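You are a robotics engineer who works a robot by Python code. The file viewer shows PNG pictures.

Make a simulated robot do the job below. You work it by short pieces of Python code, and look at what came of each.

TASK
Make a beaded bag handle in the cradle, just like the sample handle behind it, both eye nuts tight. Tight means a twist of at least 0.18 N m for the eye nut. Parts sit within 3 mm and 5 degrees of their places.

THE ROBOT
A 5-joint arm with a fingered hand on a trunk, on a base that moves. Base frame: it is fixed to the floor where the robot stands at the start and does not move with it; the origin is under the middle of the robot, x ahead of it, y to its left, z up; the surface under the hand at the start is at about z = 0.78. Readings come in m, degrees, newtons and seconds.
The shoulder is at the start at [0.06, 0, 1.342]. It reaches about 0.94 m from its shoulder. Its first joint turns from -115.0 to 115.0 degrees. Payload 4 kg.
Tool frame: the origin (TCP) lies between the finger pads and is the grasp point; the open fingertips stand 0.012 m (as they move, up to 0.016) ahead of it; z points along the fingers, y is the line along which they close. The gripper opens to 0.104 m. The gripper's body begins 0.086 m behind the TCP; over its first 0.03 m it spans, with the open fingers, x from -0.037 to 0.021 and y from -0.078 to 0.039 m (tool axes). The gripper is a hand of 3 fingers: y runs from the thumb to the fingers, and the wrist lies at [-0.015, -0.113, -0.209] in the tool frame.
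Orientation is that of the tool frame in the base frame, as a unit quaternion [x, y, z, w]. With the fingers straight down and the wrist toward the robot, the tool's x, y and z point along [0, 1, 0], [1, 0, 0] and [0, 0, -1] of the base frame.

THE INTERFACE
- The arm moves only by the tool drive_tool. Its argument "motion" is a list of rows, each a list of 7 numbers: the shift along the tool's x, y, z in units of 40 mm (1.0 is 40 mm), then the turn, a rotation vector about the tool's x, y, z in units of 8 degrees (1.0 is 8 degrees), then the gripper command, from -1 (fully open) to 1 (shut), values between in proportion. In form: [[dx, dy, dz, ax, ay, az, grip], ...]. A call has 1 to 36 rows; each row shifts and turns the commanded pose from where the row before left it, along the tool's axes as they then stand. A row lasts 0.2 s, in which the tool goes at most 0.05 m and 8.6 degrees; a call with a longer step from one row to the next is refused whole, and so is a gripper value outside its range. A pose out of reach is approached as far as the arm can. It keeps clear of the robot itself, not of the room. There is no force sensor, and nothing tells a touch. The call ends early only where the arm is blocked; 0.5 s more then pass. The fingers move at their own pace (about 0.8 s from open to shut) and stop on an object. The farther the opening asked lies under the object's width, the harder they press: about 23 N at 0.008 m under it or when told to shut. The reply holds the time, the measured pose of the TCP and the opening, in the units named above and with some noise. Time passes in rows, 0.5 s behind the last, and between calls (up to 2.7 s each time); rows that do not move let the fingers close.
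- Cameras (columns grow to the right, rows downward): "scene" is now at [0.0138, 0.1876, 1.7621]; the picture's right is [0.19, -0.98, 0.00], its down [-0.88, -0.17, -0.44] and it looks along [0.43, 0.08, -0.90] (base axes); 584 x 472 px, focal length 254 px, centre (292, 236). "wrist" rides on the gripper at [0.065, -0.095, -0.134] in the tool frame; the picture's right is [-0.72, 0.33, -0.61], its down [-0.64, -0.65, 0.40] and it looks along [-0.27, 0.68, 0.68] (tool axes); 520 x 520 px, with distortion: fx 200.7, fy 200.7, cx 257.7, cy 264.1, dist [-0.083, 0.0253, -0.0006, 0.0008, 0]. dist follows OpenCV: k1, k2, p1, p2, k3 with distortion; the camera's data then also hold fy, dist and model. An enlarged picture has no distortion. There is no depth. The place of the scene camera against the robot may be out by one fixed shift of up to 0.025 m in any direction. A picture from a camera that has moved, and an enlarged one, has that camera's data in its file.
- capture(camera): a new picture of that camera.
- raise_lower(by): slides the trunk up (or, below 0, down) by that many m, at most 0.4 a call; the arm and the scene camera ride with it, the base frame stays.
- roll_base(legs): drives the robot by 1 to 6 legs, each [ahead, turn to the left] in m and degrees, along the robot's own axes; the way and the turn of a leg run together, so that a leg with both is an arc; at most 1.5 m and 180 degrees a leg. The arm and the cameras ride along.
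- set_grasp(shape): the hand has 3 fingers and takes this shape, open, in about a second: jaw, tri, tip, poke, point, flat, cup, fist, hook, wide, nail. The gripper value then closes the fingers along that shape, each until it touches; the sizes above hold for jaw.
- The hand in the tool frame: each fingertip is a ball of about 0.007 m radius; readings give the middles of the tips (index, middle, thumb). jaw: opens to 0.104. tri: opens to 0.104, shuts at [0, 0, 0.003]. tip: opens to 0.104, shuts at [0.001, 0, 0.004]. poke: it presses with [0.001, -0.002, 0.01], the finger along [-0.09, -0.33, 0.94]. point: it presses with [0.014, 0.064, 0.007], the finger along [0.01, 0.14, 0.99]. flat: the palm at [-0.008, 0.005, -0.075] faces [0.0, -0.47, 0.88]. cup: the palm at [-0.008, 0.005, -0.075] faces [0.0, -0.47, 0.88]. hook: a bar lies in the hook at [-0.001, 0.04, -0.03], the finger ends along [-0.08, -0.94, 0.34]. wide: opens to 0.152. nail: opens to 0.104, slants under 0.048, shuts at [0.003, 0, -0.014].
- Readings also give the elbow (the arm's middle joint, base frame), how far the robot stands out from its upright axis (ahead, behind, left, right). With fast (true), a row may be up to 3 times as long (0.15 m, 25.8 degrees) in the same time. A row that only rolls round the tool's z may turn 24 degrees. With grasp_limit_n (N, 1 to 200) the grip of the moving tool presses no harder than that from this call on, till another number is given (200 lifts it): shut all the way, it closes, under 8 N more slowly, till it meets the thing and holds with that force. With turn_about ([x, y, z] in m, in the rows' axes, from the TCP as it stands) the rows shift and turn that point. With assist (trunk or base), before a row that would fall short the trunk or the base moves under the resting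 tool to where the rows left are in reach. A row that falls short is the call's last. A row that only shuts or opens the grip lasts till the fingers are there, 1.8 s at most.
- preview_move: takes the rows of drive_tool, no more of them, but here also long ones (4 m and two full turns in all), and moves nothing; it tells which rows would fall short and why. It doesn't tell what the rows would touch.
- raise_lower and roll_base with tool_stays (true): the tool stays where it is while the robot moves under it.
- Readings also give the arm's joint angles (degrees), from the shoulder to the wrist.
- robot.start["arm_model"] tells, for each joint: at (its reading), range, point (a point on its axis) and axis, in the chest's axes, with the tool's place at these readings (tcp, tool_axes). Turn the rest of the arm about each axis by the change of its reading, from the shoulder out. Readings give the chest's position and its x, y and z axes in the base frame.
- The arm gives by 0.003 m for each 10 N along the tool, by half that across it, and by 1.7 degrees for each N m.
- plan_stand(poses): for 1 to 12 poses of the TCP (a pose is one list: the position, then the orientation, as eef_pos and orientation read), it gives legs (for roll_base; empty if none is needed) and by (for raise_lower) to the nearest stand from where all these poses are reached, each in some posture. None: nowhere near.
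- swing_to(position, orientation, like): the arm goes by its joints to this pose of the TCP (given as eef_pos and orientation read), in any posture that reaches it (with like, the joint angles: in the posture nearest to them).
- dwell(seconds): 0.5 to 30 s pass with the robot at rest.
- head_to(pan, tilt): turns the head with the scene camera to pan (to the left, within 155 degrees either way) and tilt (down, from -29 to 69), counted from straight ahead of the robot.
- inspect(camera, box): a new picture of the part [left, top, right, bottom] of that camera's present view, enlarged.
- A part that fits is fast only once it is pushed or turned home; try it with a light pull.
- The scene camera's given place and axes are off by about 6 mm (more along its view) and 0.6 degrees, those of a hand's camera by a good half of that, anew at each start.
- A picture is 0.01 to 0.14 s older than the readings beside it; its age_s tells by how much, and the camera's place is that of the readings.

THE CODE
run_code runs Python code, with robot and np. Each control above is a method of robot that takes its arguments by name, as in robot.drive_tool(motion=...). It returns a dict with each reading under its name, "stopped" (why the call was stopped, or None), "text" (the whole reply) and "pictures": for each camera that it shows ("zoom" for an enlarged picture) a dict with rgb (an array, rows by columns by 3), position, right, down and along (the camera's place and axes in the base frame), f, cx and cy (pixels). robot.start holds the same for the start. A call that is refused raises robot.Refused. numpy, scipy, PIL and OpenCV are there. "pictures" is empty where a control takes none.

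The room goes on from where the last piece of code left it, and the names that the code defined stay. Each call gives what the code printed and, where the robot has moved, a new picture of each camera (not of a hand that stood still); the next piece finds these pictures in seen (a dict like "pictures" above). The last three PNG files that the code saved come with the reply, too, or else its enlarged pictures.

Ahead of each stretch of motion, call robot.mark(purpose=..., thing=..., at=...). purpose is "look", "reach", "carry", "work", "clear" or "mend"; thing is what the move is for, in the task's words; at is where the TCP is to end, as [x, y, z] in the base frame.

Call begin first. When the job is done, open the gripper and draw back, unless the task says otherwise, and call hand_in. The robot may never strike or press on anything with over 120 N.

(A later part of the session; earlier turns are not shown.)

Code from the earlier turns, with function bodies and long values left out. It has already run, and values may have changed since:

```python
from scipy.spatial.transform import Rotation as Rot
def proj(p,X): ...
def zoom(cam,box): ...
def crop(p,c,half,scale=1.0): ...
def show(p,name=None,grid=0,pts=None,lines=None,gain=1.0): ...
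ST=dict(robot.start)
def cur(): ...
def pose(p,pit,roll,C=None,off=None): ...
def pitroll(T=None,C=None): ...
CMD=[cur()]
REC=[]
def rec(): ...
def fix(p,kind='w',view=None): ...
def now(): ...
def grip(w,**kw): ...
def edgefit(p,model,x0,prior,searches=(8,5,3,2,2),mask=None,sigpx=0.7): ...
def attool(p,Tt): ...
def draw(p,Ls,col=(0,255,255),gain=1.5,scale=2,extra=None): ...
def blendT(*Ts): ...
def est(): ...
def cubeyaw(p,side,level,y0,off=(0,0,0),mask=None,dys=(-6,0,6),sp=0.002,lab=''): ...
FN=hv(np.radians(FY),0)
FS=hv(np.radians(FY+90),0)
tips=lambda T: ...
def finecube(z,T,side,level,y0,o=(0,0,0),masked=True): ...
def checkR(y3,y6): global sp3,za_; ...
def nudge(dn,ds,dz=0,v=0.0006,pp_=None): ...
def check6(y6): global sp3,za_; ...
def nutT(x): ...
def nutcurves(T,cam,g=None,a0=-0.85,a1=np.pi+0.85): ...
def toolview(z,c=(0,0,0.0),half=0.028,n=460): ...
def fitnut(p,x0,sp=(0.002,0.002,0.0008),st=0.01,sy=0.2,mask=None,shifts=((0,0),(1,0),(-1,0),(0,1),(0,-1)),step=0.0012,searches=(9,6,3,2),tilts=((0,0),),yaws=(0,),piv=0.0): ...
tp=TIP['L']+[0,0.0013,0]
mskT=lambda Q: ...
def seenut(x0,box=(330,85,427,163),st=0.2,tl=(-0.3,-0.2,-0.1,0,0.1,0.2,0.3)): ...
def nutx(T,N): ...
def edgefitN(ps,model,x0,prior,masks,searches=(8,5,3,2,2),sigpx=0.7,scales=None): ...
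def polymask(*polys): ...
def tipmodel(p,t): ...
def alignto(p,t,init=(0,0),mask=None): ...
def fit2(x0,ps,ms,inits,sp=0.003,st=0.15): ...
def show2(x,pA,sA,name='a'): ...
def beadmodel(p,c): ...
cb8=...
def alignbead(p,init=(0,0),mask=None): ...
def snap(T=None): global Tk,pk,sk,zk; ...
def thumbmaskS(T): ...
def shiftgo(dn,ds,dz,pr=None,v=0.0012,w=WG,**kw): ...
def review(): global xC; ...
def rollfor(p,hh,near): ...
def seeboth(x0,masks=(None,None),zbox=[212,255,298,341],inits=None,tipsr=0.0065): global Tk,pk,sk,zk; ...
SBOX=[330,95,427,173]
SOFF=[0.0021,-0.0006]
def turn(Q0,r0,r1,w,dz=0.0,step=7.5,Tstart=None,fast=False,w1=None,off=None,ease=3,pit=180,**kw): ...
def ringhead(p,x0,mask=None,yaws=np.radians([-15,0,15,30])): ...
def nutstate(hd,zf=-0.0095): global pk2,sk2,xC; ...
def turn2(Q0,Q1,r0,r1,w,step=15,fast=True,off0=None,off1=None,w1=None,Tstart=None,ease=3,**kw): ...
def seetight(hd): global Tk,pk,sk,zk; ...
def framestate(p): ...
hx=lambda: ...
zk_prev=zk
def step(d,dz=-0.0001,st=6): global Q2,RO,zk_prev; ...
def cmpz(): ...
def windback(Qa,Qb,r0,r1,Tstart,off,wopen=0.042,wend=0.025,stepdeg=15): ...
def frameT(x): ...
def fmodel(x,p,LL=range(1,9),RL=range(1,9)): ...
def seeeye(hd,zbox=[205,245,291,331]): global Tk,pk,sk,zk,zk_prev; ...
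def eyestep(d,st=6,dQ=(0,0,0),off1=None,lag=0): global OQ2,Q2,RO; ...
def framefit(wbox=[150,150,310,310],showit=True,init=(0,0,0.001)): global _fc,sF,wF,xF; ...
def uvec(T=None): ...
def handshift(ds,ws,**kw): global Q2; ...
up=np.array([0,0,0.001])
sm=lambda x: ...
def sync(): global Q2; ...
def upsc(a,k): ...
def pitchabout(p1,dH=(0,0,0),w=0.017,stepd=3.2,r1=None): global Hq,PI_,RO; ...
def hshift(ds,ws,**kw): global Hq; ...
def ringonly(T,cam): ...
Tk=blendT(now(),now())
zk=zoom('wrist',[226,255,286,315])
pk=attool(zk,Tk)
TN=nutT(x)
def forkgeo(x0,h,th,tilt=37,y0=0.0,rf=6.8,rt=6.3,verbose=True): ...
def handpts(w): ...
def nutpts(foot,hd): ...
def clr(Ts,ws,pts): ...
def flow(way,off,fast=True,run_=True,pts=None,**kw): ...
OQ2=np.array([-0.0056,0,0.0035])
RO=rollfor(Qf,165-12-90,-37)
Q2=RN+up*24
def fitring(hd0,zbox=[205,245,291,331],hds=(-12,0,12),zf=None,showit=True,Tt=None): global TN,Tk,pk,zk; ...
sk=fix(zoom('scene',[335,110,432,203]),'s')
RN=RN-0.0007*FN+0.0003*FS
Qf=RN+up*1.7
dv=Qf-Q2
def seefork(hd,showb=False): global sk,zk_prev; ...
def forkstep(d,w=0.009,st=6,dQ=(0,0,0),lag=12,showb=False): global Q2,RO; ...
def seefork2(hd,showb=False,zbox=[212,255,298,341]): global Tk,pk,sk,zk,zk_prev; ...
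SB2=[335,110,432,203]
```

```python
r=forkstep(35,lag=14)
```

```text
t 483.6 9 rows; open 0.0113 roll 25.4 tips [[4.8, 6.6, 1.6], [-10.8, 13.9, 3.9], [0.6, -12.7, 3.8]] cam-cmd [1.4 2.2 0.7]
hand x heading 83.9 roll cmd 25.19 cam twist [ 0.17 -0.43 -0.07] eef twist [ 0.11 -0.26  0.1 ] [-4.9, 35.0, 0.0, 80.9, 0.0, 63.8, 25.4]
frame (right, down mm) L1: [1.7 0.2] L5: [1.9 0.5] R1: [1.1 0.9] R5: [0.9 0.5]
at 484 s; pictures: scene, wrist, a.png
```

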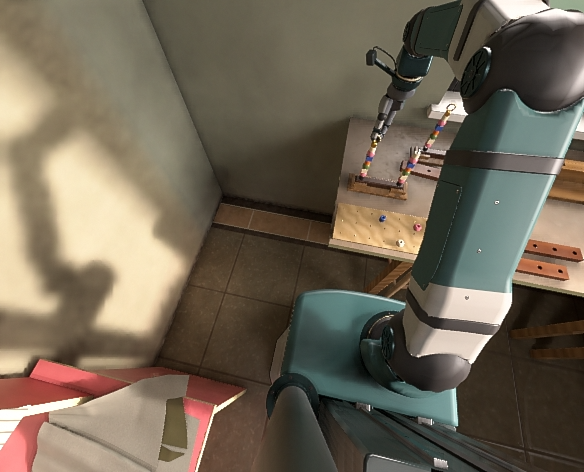

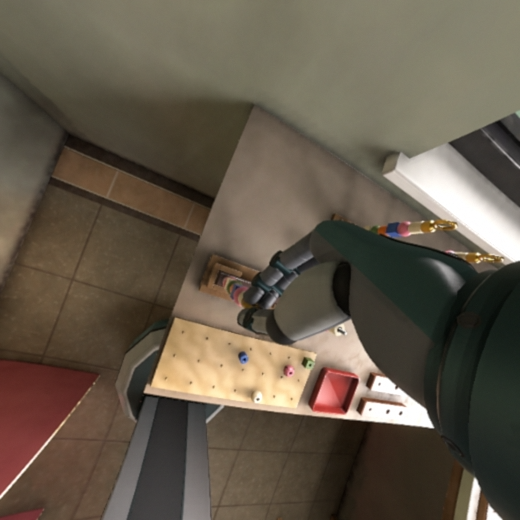

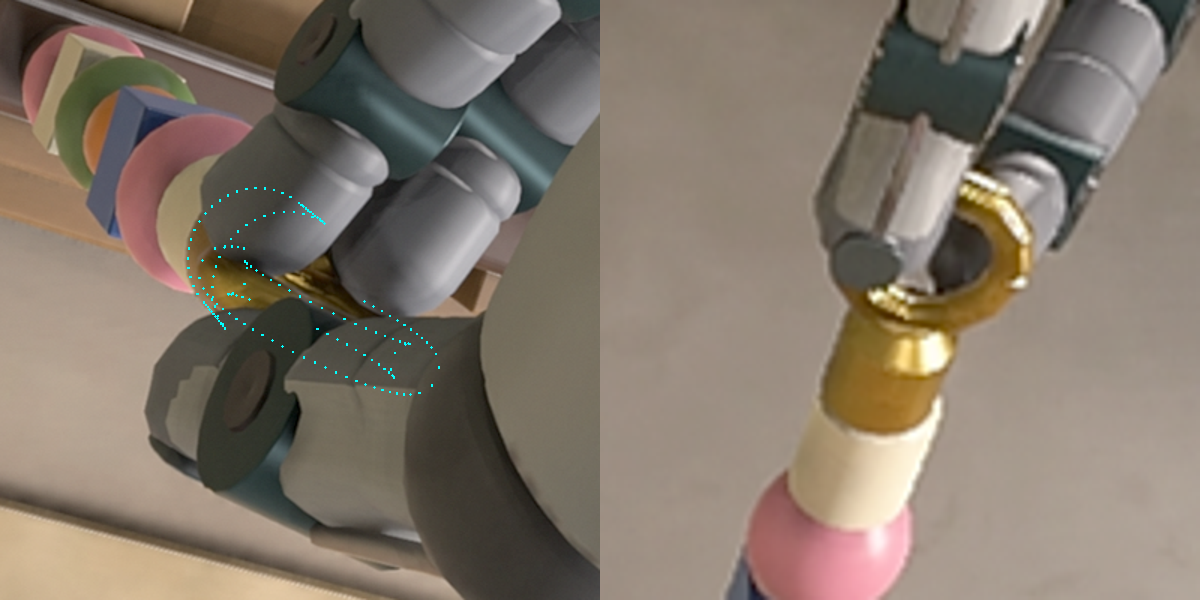

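```python
r=forkstep(40,lag=16,dQ=(-0.0006,-0.0012,0))
```

```text
t 485.9 9 rows; open 0.0097 roll 65.7 tips [[6.5, 8.0, 3.5], [-11.4, 14.4, 3.7], [1.2, -13.8, 2.9]] cam-cmd [0.9 0.5 1.9]
hand x heading 42.3 roll cmd 65.19 cam twist [-0.04 -0.26 -0.35] eef twist [ 0.01 -0.19 -0.41] [-3.4, 31.0, 0.0, 87.5, 0.0, 61.4, 65.7]
frame (right, down mm) L1: [1.6 0.8] L5: [2.  1.1] R1: [1.5 0.8] R5: [1.1 1.3]
at 486 s; pictures: scene, wrist, a.png
```

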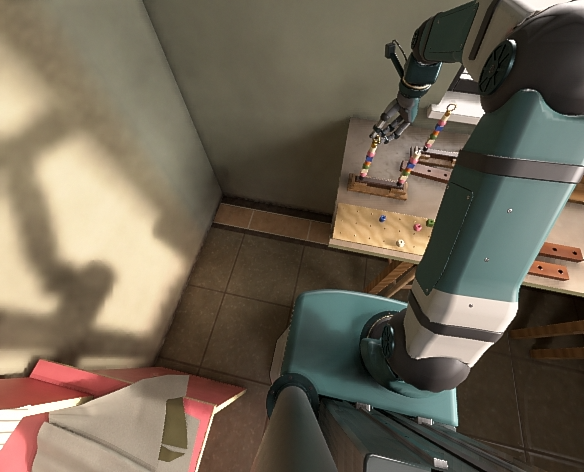

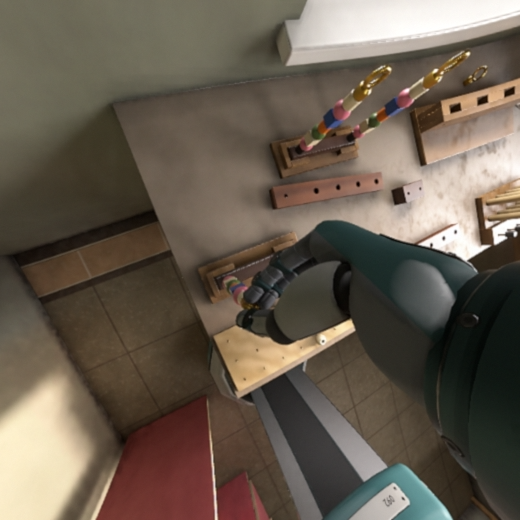

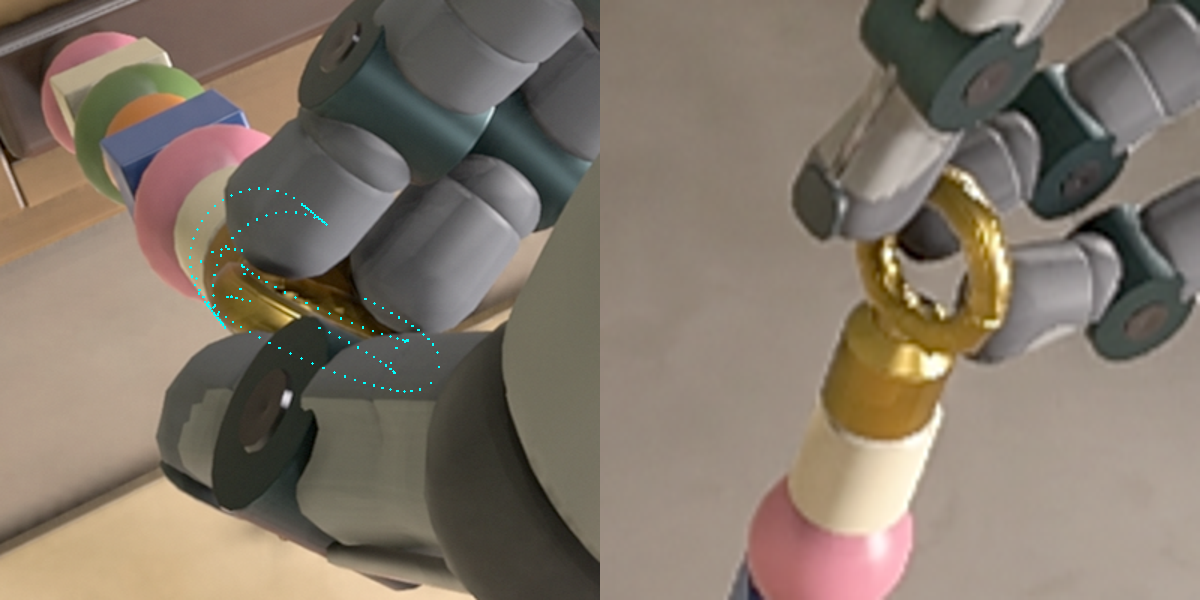

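```python
r=forkstep(40,lag=20,dQ=(0.0003,0.0003,-0.0004))
```

```text
t 488.2 9 rows; open 0.012 roll 105.5 tips [[6.4, 8.8, 3.7], [-11.4, 14.4, 3.7], [1.1, -14.8, 3.2]] cam-cmd [0.7 0.8 1.8]
hand x heading 2.8 roll cmd 105.19 cam twist [-0.06 -0.23 -0.24] eef twist [-0.03 -0.25 -0.25] [-3.8, 27.1, 0.0, 93.8, 0.0, 58.9, 105.5]
frame (right, down mm) L1: [1.8 0.1] L5: [1.9 0.7] R1: [1.2 0.9] R5: [1.  0.7]
at 488 s; pictures: scene, wrist, a.png
```

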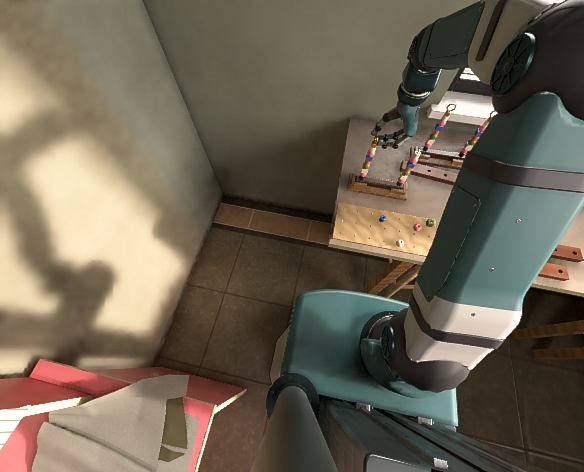

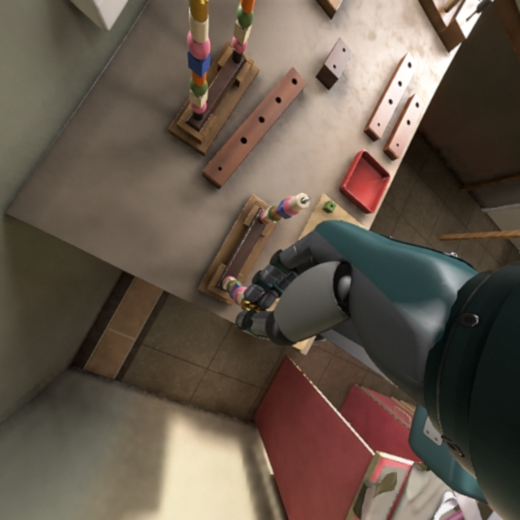

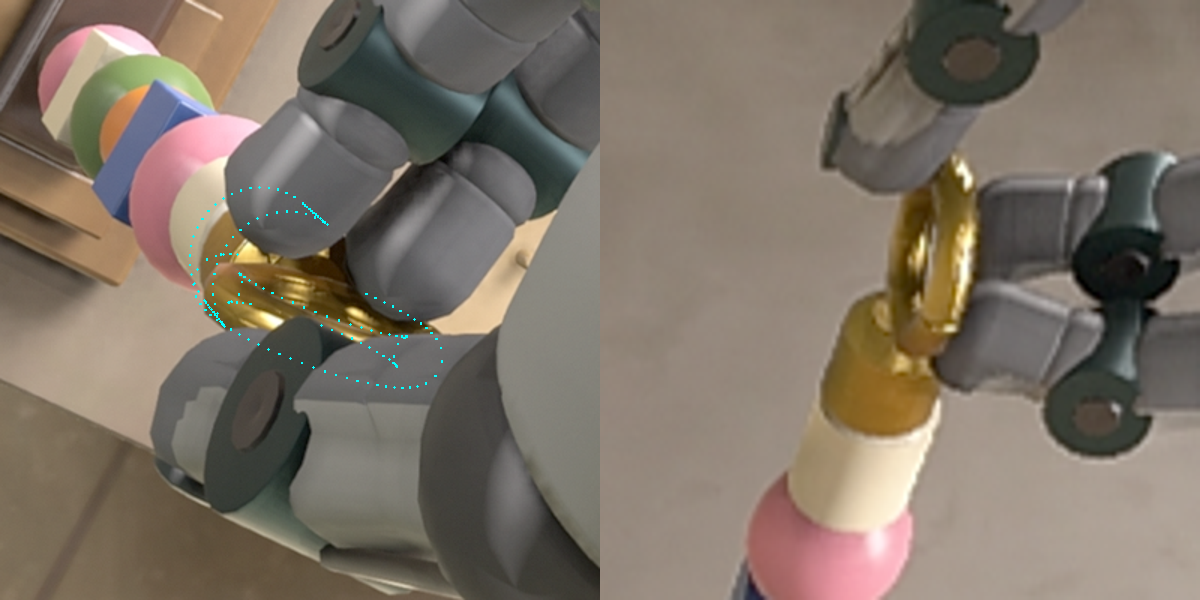

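```python
r=forkstep(33,lag=24,dQ=(0,0,-0.0004))
```

```text
t 490.3 8 rows; open 0.009 roll 138.4 tips [[6.0, 8.9, 4.6], [-10.6, 12.6, 3.3], [-0.1, -15.1, 3.8]] cam-cmd [-0.  -0.2  2.7]
hand x heading -28.5 roll cmd 138.19 cam twist [-0.03  0.01 -0.28] eef twist [ 0.02 -0.04 -0.23] [-5.5, 25.0, 0.0, 97.1, 0.0, 57.8, 138.4]
frame (right, down mm) L1: [ 1.8 -0. ] L5: [1.9 0.6] R1: [1.3 0.8] R5: [1.  0.7]
at 490 s; pictures: scene, wrist, a.png
```

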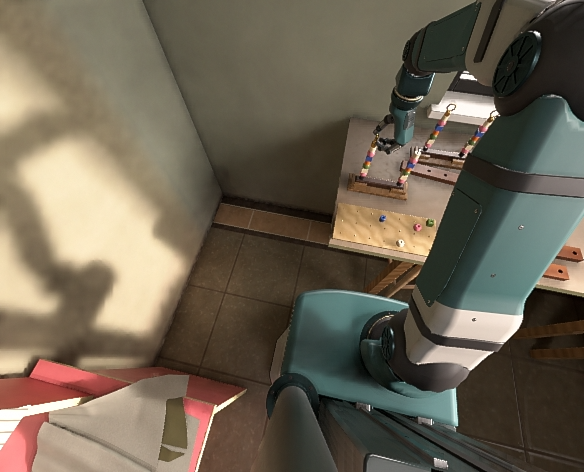

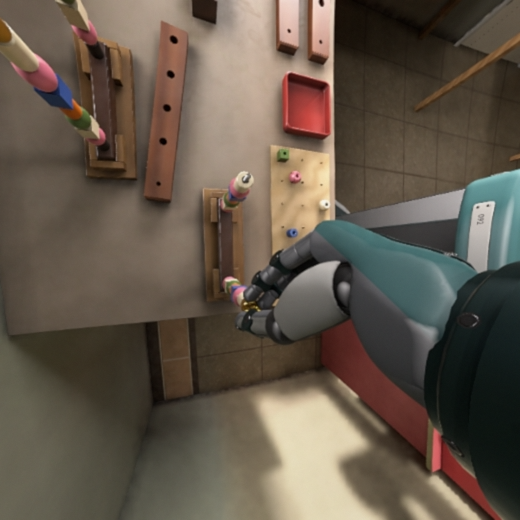

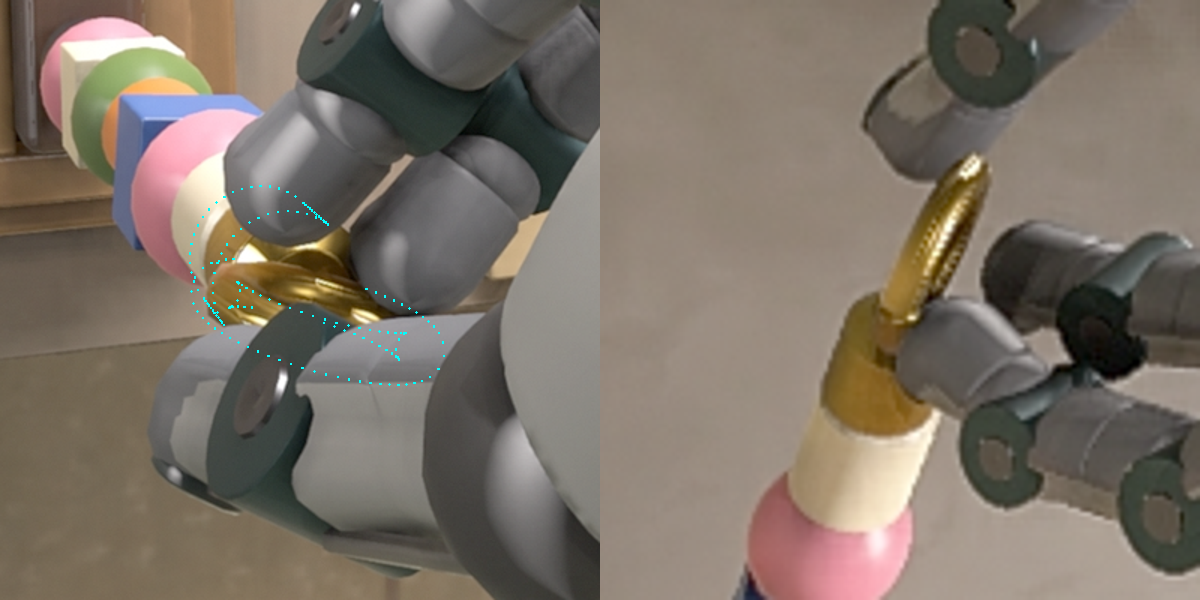

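```python
def gapfit(hd,box=None,showit=True):
    sk_=fix(zoom('scene',SBOX if box is None else box),'s');sk_['position']=sk_['position']-np.array(sk_['right'])*SOFF[0]-np.array(sk_['down'])*SOFF[1]
    s2=alignbead(sk_);best=None
    for zf in(-0.0095,-0.0105,-0.0115,-0.0125):
        x0=np.r_[tp+[0,0,zf],0,0,np.radians(hd)]
        x,q_=edgefit(s2,lambda x:nutcurves(nutT(x),s2['position']),x0,lambda x:np.r_[(x[:2]-x0[:2])/0.0003,(x[2]-x0[2])/0.003,x[3:5]/0.005,(x[5]-x0[5])/0.2],searches=(4,3,2,2))
        print(zf,round(q_,2),((x[:3]-tp)@np.c_[FN,FS,[0,0,1]]*1e3).round(2),np.degrees(x[5]).round(1))
        if best is None or q_>best[1]: best=(x,q_)
    x=best[0];c=(nutT(x)@[0,0,0.008,1])[:3]
    if showit: show(draw(crop(s2,proj(s2,c),65),nutcurves(nutT(x),s2['position']),extra=beadmodel(s2,cb8),scale=6,gain=1.5),'a')
gapfit(-2);gapfit(-2,showit=False)
```

```text
bead shows off [1.41 1.38] 0.72
-0.0095 0.42 [  0.01   0.04 -11.16] -1.7
-0.0105 0.45 [  0.01   0.02 -11.16] -1.6
-0.0115 0.44 [  0.02   0.01 -11.18] -1.5
-0.0125 0.44 [  0.03   0.03 -11.2 ] -1.6
bead shows off [1.41 1.36] 0.74
-0.0095 0.48 [ -0.01  -0.03 -11.16] -1.5
-0.0105 0.47 [  0.    -0.02 -11.17] -1.5
-0.0115 0.51 [  0.01  -0.04 -11.2 ] -1.6
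-0.0125 0.46 [  0.02  -0.02 -11.2 ] -1.5
at 490 s; pictures: a.png
```

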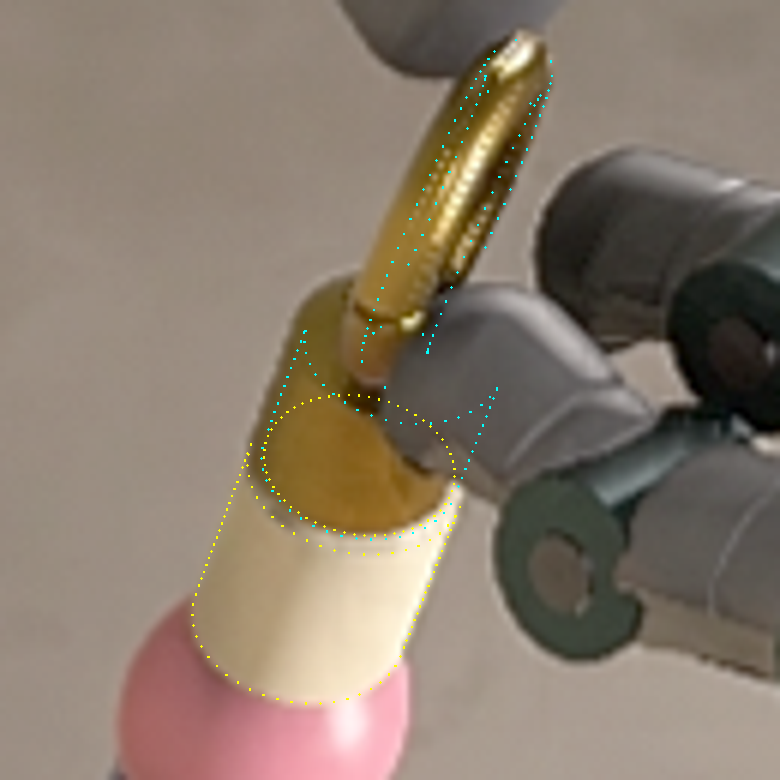

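```python
r=forkstep(32.5,lag=27,dQ=(0,0,-0.0013))
```

```text
t 492.2 8 rows; open 0.0099 roll 170.8 tips [[6.3, 8.4, 3.9], [-11.3, 13.1, 2.8], [-0.3, -16.3, 4.4]] cam-cmd [-0.6  0.4  2.1]
hand x heading -58.7 roll cmd 170.69 cam twist [-0.18  0.18 -0.02] eef twist [-0.07  0.08  0.1 ] [-7.8, 24.4, 0.0, 98.1, 0.0, 57.5, 170.8]
frame (right, down mm) L1: [ 1.7 -0.4] L5: [1.5 0.8] R1: [1.  0.7] R5: [0.7 0.9]
at 492 s; pictures: scene, wrist, a.png
```

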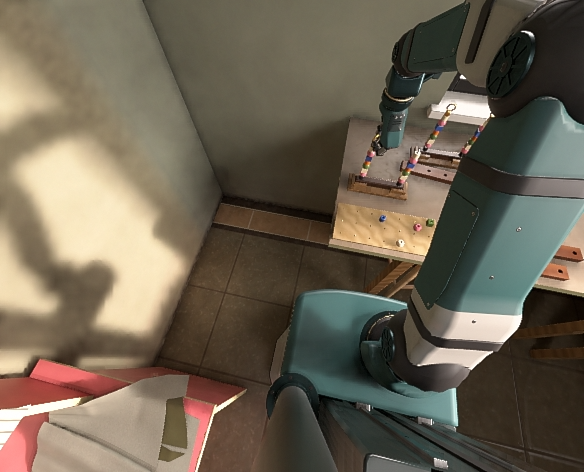

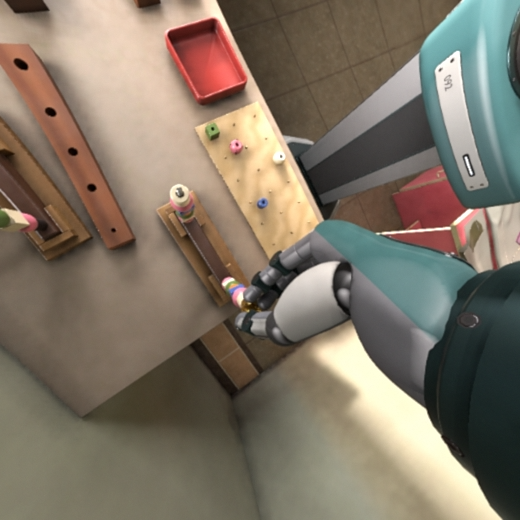

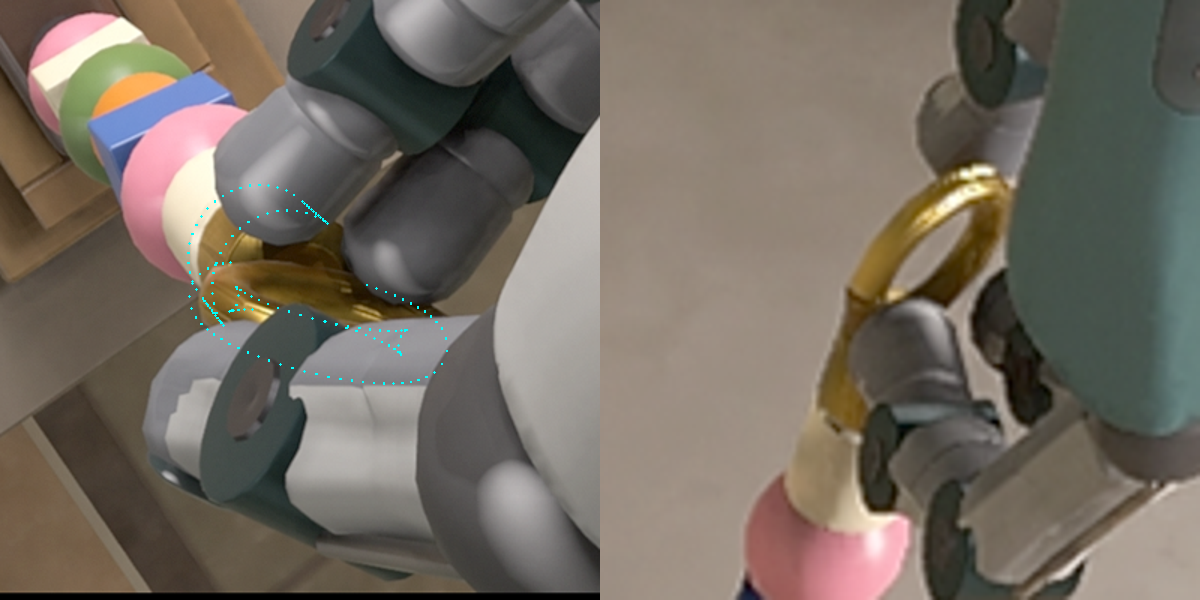

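```python
def regrip(hd,near,lag=20,h=0.0012,wend=0.022):
    global RO,Q2
    grip(0.042)
    Tn=blendT(now(),cur());Qa=(Tn@np.r_[OQ2,1])[:3];r0=pitroll(Tn)[1];Qb=RN+[0,0,h]-np.array([0.0007,0.0007,0.0007]);r1=rollfor(Qb,hd-lag-90,near);print('roll',r0,'->',r1,(Qa-Qb).round(4))
    windback(Qa,Qb,r0,r1,pose(Qa,180,r0,off=OQ2)[0],OQ2,wend=wend);RO=r1;Q2=Qb
RN[2]=0.9832;ZF=RN[2]-0.0255
regrip(150,-18,wend=0.026)
rc_,hd_=fitring(150,zbox=[205,250,291,336],hds=(-8,0,8))
print('ring in tool',(np.linalg.inv(Tk)@np.r_[rc_,1])[:3].round(4))
```

```text
t 493.5 open 0.043 [[0.0061, 0.0278, 0.0038], [-0.0112, 0.0282, 0.0044], [-0.0005, -0.0296, 0.0027]] [0.5149, 0.5042, 0.9844]
roll 170.94227961741194 -> -18.443326038889616 [-0.0016  0.0003 -0.0018]
497.2 [0.5128, 0.5152, 0.9879] [-7.7, 36.7, 0.0, 78.1, 0.0, 64.8, -18.2] [[0.0064, 0.0194, 0.0026], [-0.0112, 0.0202, 0.0029], [-0.0005, -0.0193, 0.002]] cam-cmd [2.4 1.1 0.8] [0.5129 0.5154 0.9865]
ring fit 0.53 off n,s,z [1.  1.3 0.1] heading 149.5 hand 130.5
ring in tool [-0.0044  0.0012  0.0039]
at 497 s; pictures: scene, wrist, a.png
```

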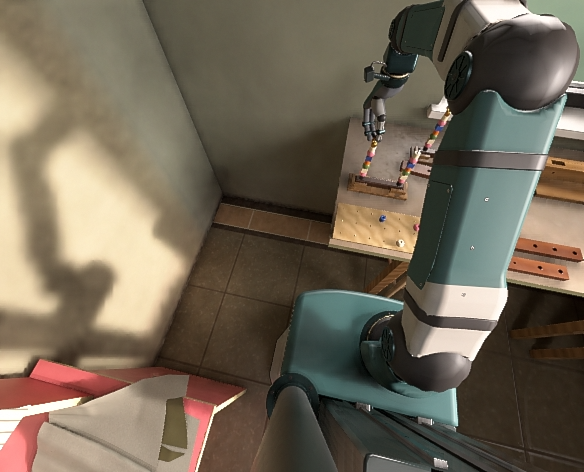

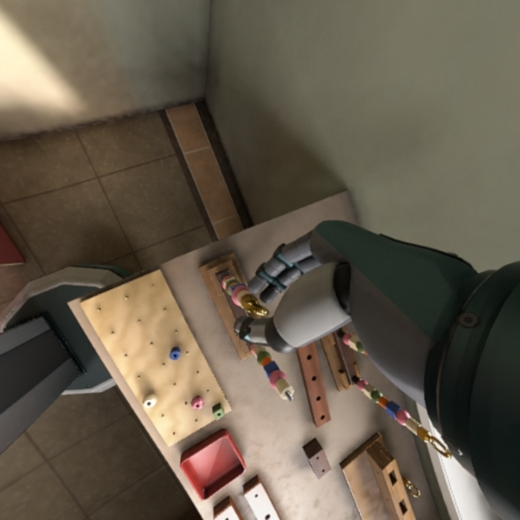

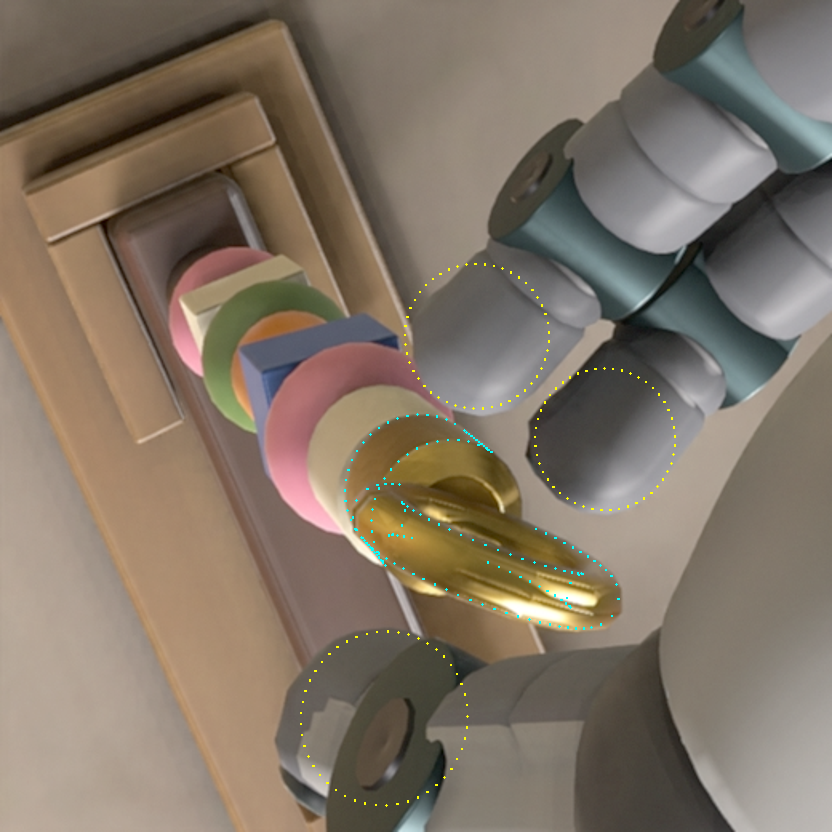

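```python
grip(0.009)
r=forkstep(35,lag=20,dQ=(0,0.0005,0))
```

```text
t 498.5 open 0.0123 [[0.0047, 0.0058, 0.0019], [-0.0113, 0.0136, 0.0041], [-0.0006, -0.0124, 0.002]] [0.5146, 0.5148, 0.9883]
t 500.8 9 rows; open 0.0118 roll 16.4 tips [[5.5, 5.1, 2.1], [-11.3, 13.6, 4.1], [-0.4, -13.8, 2.3]] cam-cmd [ 3.6 -0.4  1.2]
hand x heading 93.1 roll cmd 16.56 cam twist [ 0.11 -0.49  0.15] eef twist [ 0.14 -0.46  0.11] [-5.2, 35.8, 0.0, 79.6, 0.0, 64.3, 16.4]
frame (right, down mm) L1: [ 1.1 -0.7] L5: [ 1.  -0.1] R1: [0.4 0.5] R5: [0.1 0.1]
at 501 s; pictures: scene, wrist, a.png
```

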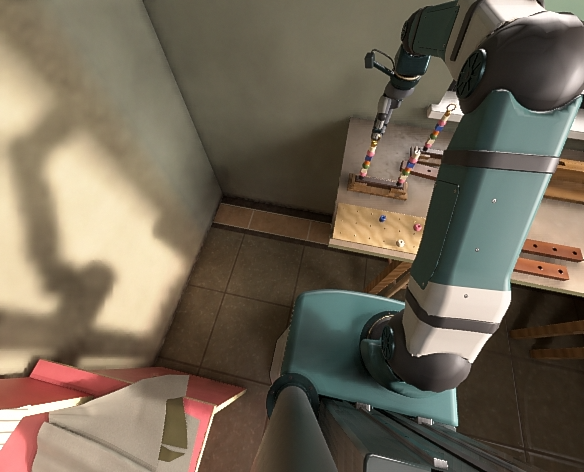

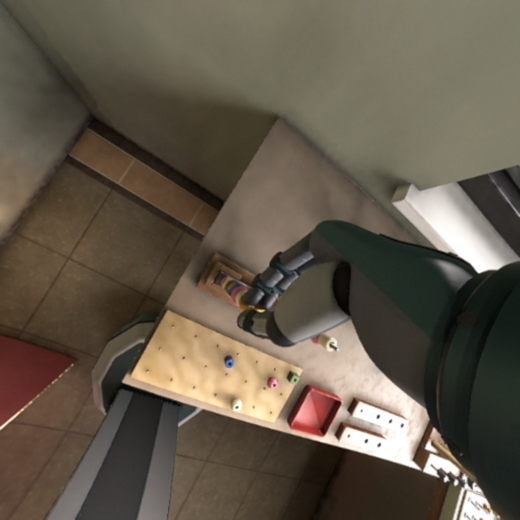

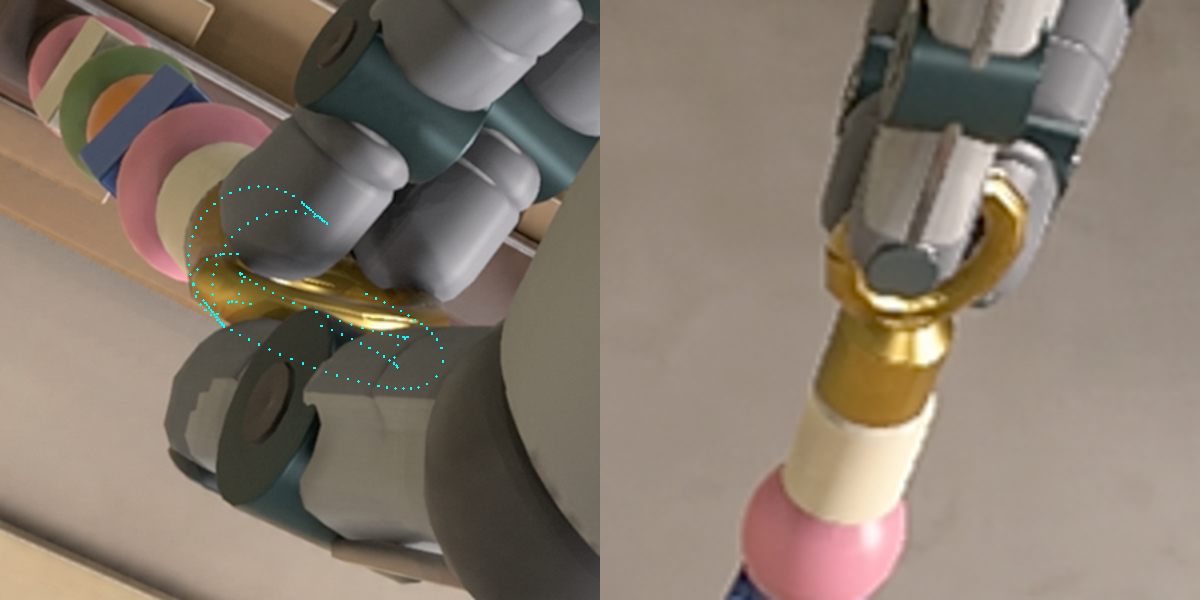

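```python
r=forkstep(25,lag=28,dQ=(-0.001,0,0))
```

```text
t 502.7 7 rows; open 0.0107 roll 41.5 tips [[6.3, 4.1, 1.4], [-11.0, 15.1, 4.6], [-0.4, -13.8, 2.3]] cam-cmd [ 1.7 -1.   2.3]
hand x heading 66.8 roll cmd 41.56 cam twist [-0.07 -0.2  -0.09] eef twist [ 0.03 -0.06 -0.06] [-4.0, 33.7, 0.0, 83.1, 0.0, 63.2, 41.5]
frame (right, down mm) L1: [ 1.1 -0.8] L5: [0.9 0.1] R1: [0.3 0.7] R5: [0.1 0.2]
at 503 s; pictures: scene, wrist, a.png
```

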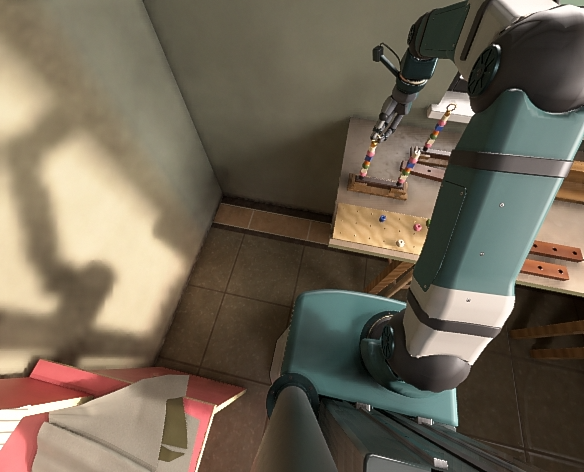

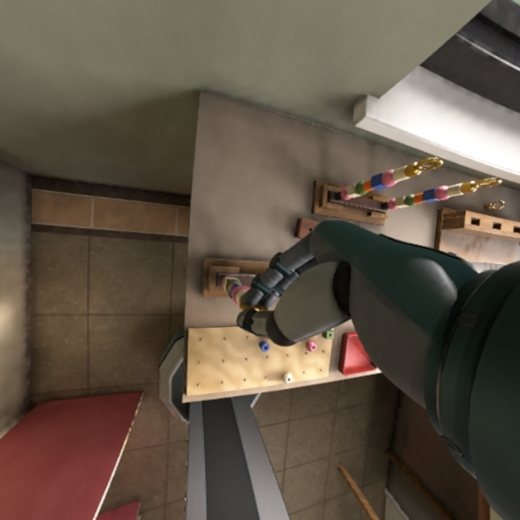

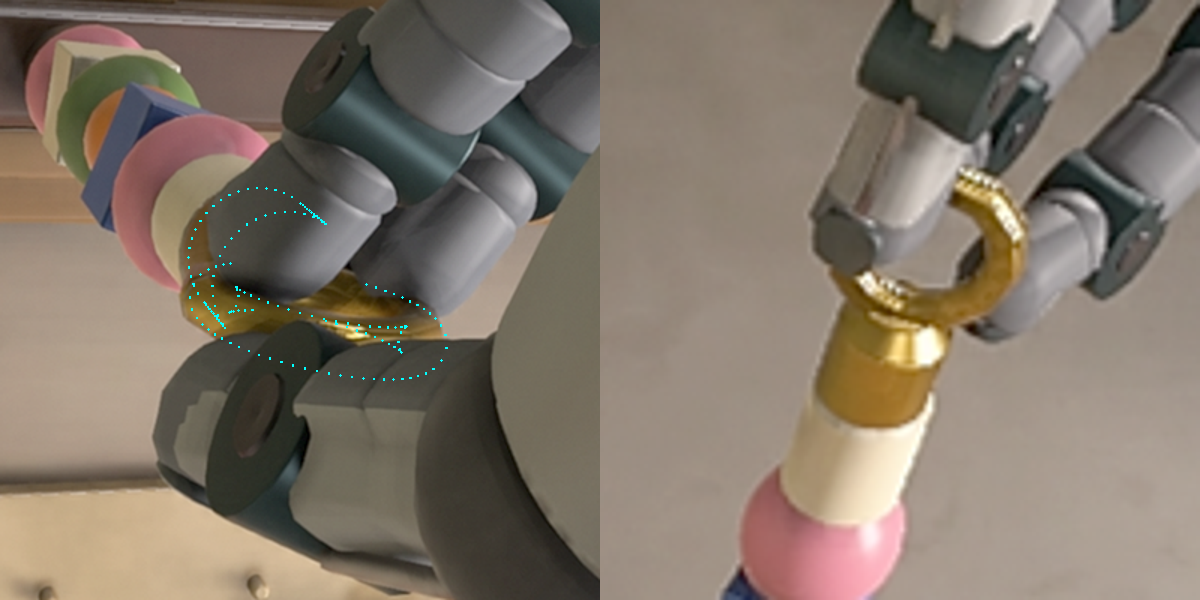

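```python
def ringhd(hd0,box=None,showit=False):
    """ring heading from the scene picture"""
    s2=fix(zoom('scene',SBOX if box is None else box),'s');s2['position']=s2['position']-np.array(s2['right'])*SOFF[0]-np.array(s2['down'])*SOFF[1];best=None
    Tn=est();tp_=tips(Tn)
    for dh in(-15,0,15):
      for b_ in(-0.001,0.001):
        x0=np.r_[RN-up*25.5+np.array(s2['down'])*b_,0,0,np.radians(hd0+dh)]
        x,q_=edgefit(s2,lambda x:nutcurves(nutT(x),s2['position']),x0,lambda x:np.r_[(x[:2]-x0[:2])/0.003,(x[2]-x0[2])/0.002,x[3:5]/0.008,(x[5]-x0[5])/0.4],searches=(6,4,3,2,2))
        if best is None or q_>best[1]: best=(x,q_)
    x,q_=best;print('scene ring heading',np.degrees(x[5]).round(1),round(q_,2),'lag',round((np.degrees(x[5])-hx()+90)%180-90,1));c=(nutT(x)@[0,0,0.018,1])[:3]
    if showit: show(draw(crop(s2,proj(s2,c),65),nutcurves(nutT(x),s2['position']),scale=5,gain=1.5),'c')
    return np.degrees(x[5])
ringhd(100)
r=forkstep(12,lag=38,st=4);ringhd(95,showit=True)
```

```text
scene ring heading 94.1 0.7 lag 27.2
t 504.4 6 rows; open 0.0107 roll 53.4 tips [[6.2, 7.0, 3.1], [-11.0, 15.1, 4.6], [0.5, -15.5, 3.1]] cam-cmd [ 1.1 -3.   2.2]
hand x heading 54.4 roll cmd 53.56 cam twist [ 0.02 -0.36  0.06] eef twist [ 0.06 -0.4   0.09] [-3.5, 32.4, 0.0, 85.2, 0.0, 62.0, 53.4]
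frame (right, down mm) L1: [ 1.  -0.7] L5: [ 0.7 -0.1] R1: [0.4 0.4] R5: [-0.  -0.2]
scene ring heading 99.0 0.7 lag 44.6
at 504 s; pictures: scene, wrist, a.png, c.png
```

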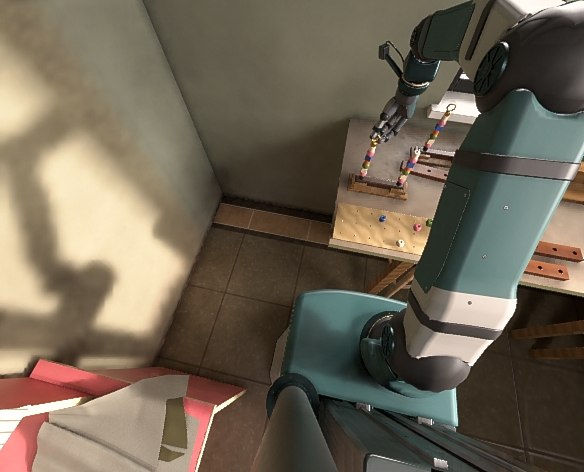

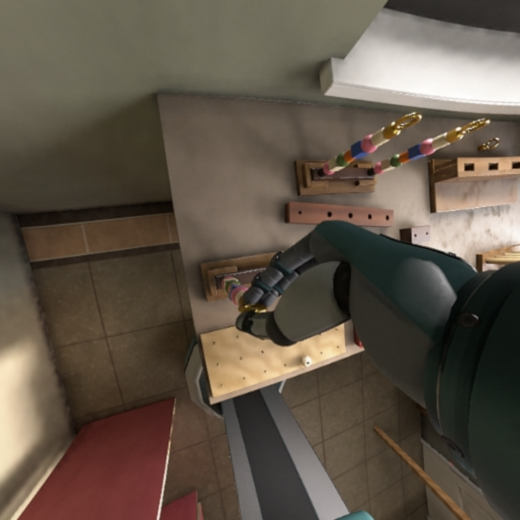

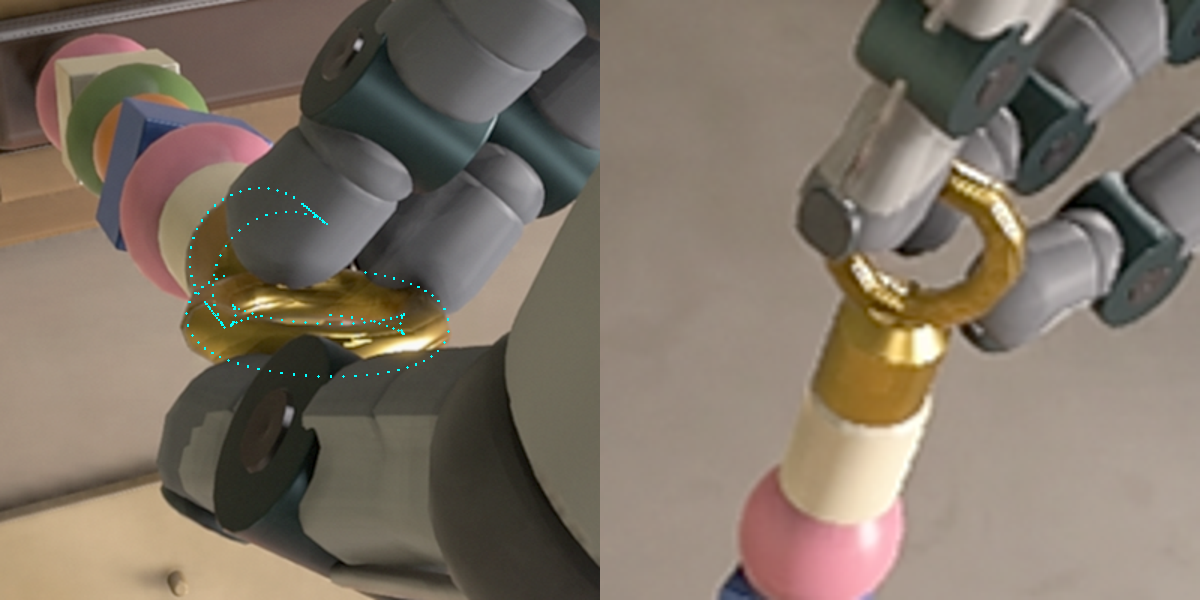

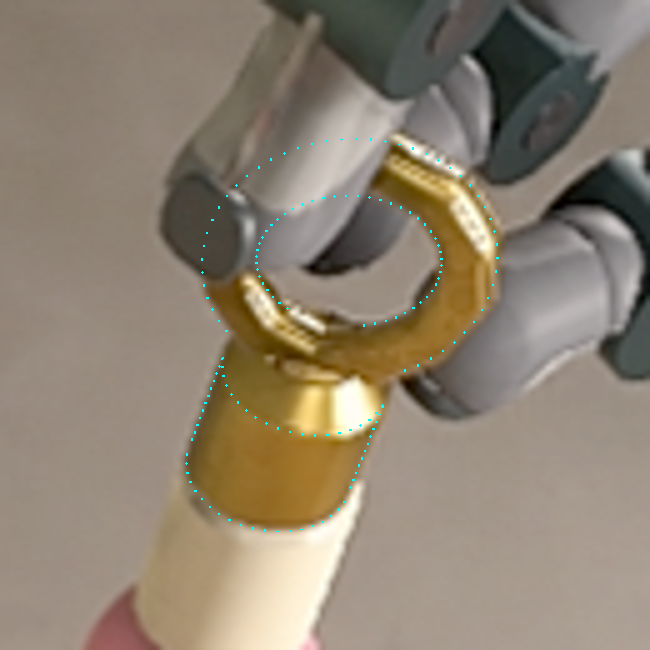

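```python
def bg(): 
    p=robot.capture(camera='wrist')['pictures']['wrist'];return p
BG={'pre':[bg() for _ in range(3)]}
grip(0.003);BG['sq']=[bg() for _ in range(3)];rec()
print(ST['joint angles'],ST['orientation']);seefork2(hx()+40,showb=True);ringhd(95,showit=True)
```

```text
t 505.3 open 0.0079 [[0.0048, 0.0009, 0.0013], [-0.0108, 0.0076, 0.0022], [0.0007, -0.0049, -0.0009]] [0.5203, 0.5134, 0.987]
[-3.6, 32.4, 0.0, 85.3, 0.0, 61.9, 53.4] [0.843, 0.435, -0.142, -0.282]
frame (right, down mm) L1: [ 1.1 -2.6] L5: [ 0.6 -5.2] R1: [ 0.9 -2.3] R5: [-0.4 -6.3]
scene ring heading 102.3 0.42 lag 47.9
at 505 s; pictures: scene, wrist, a.png, b.png, c.png
```

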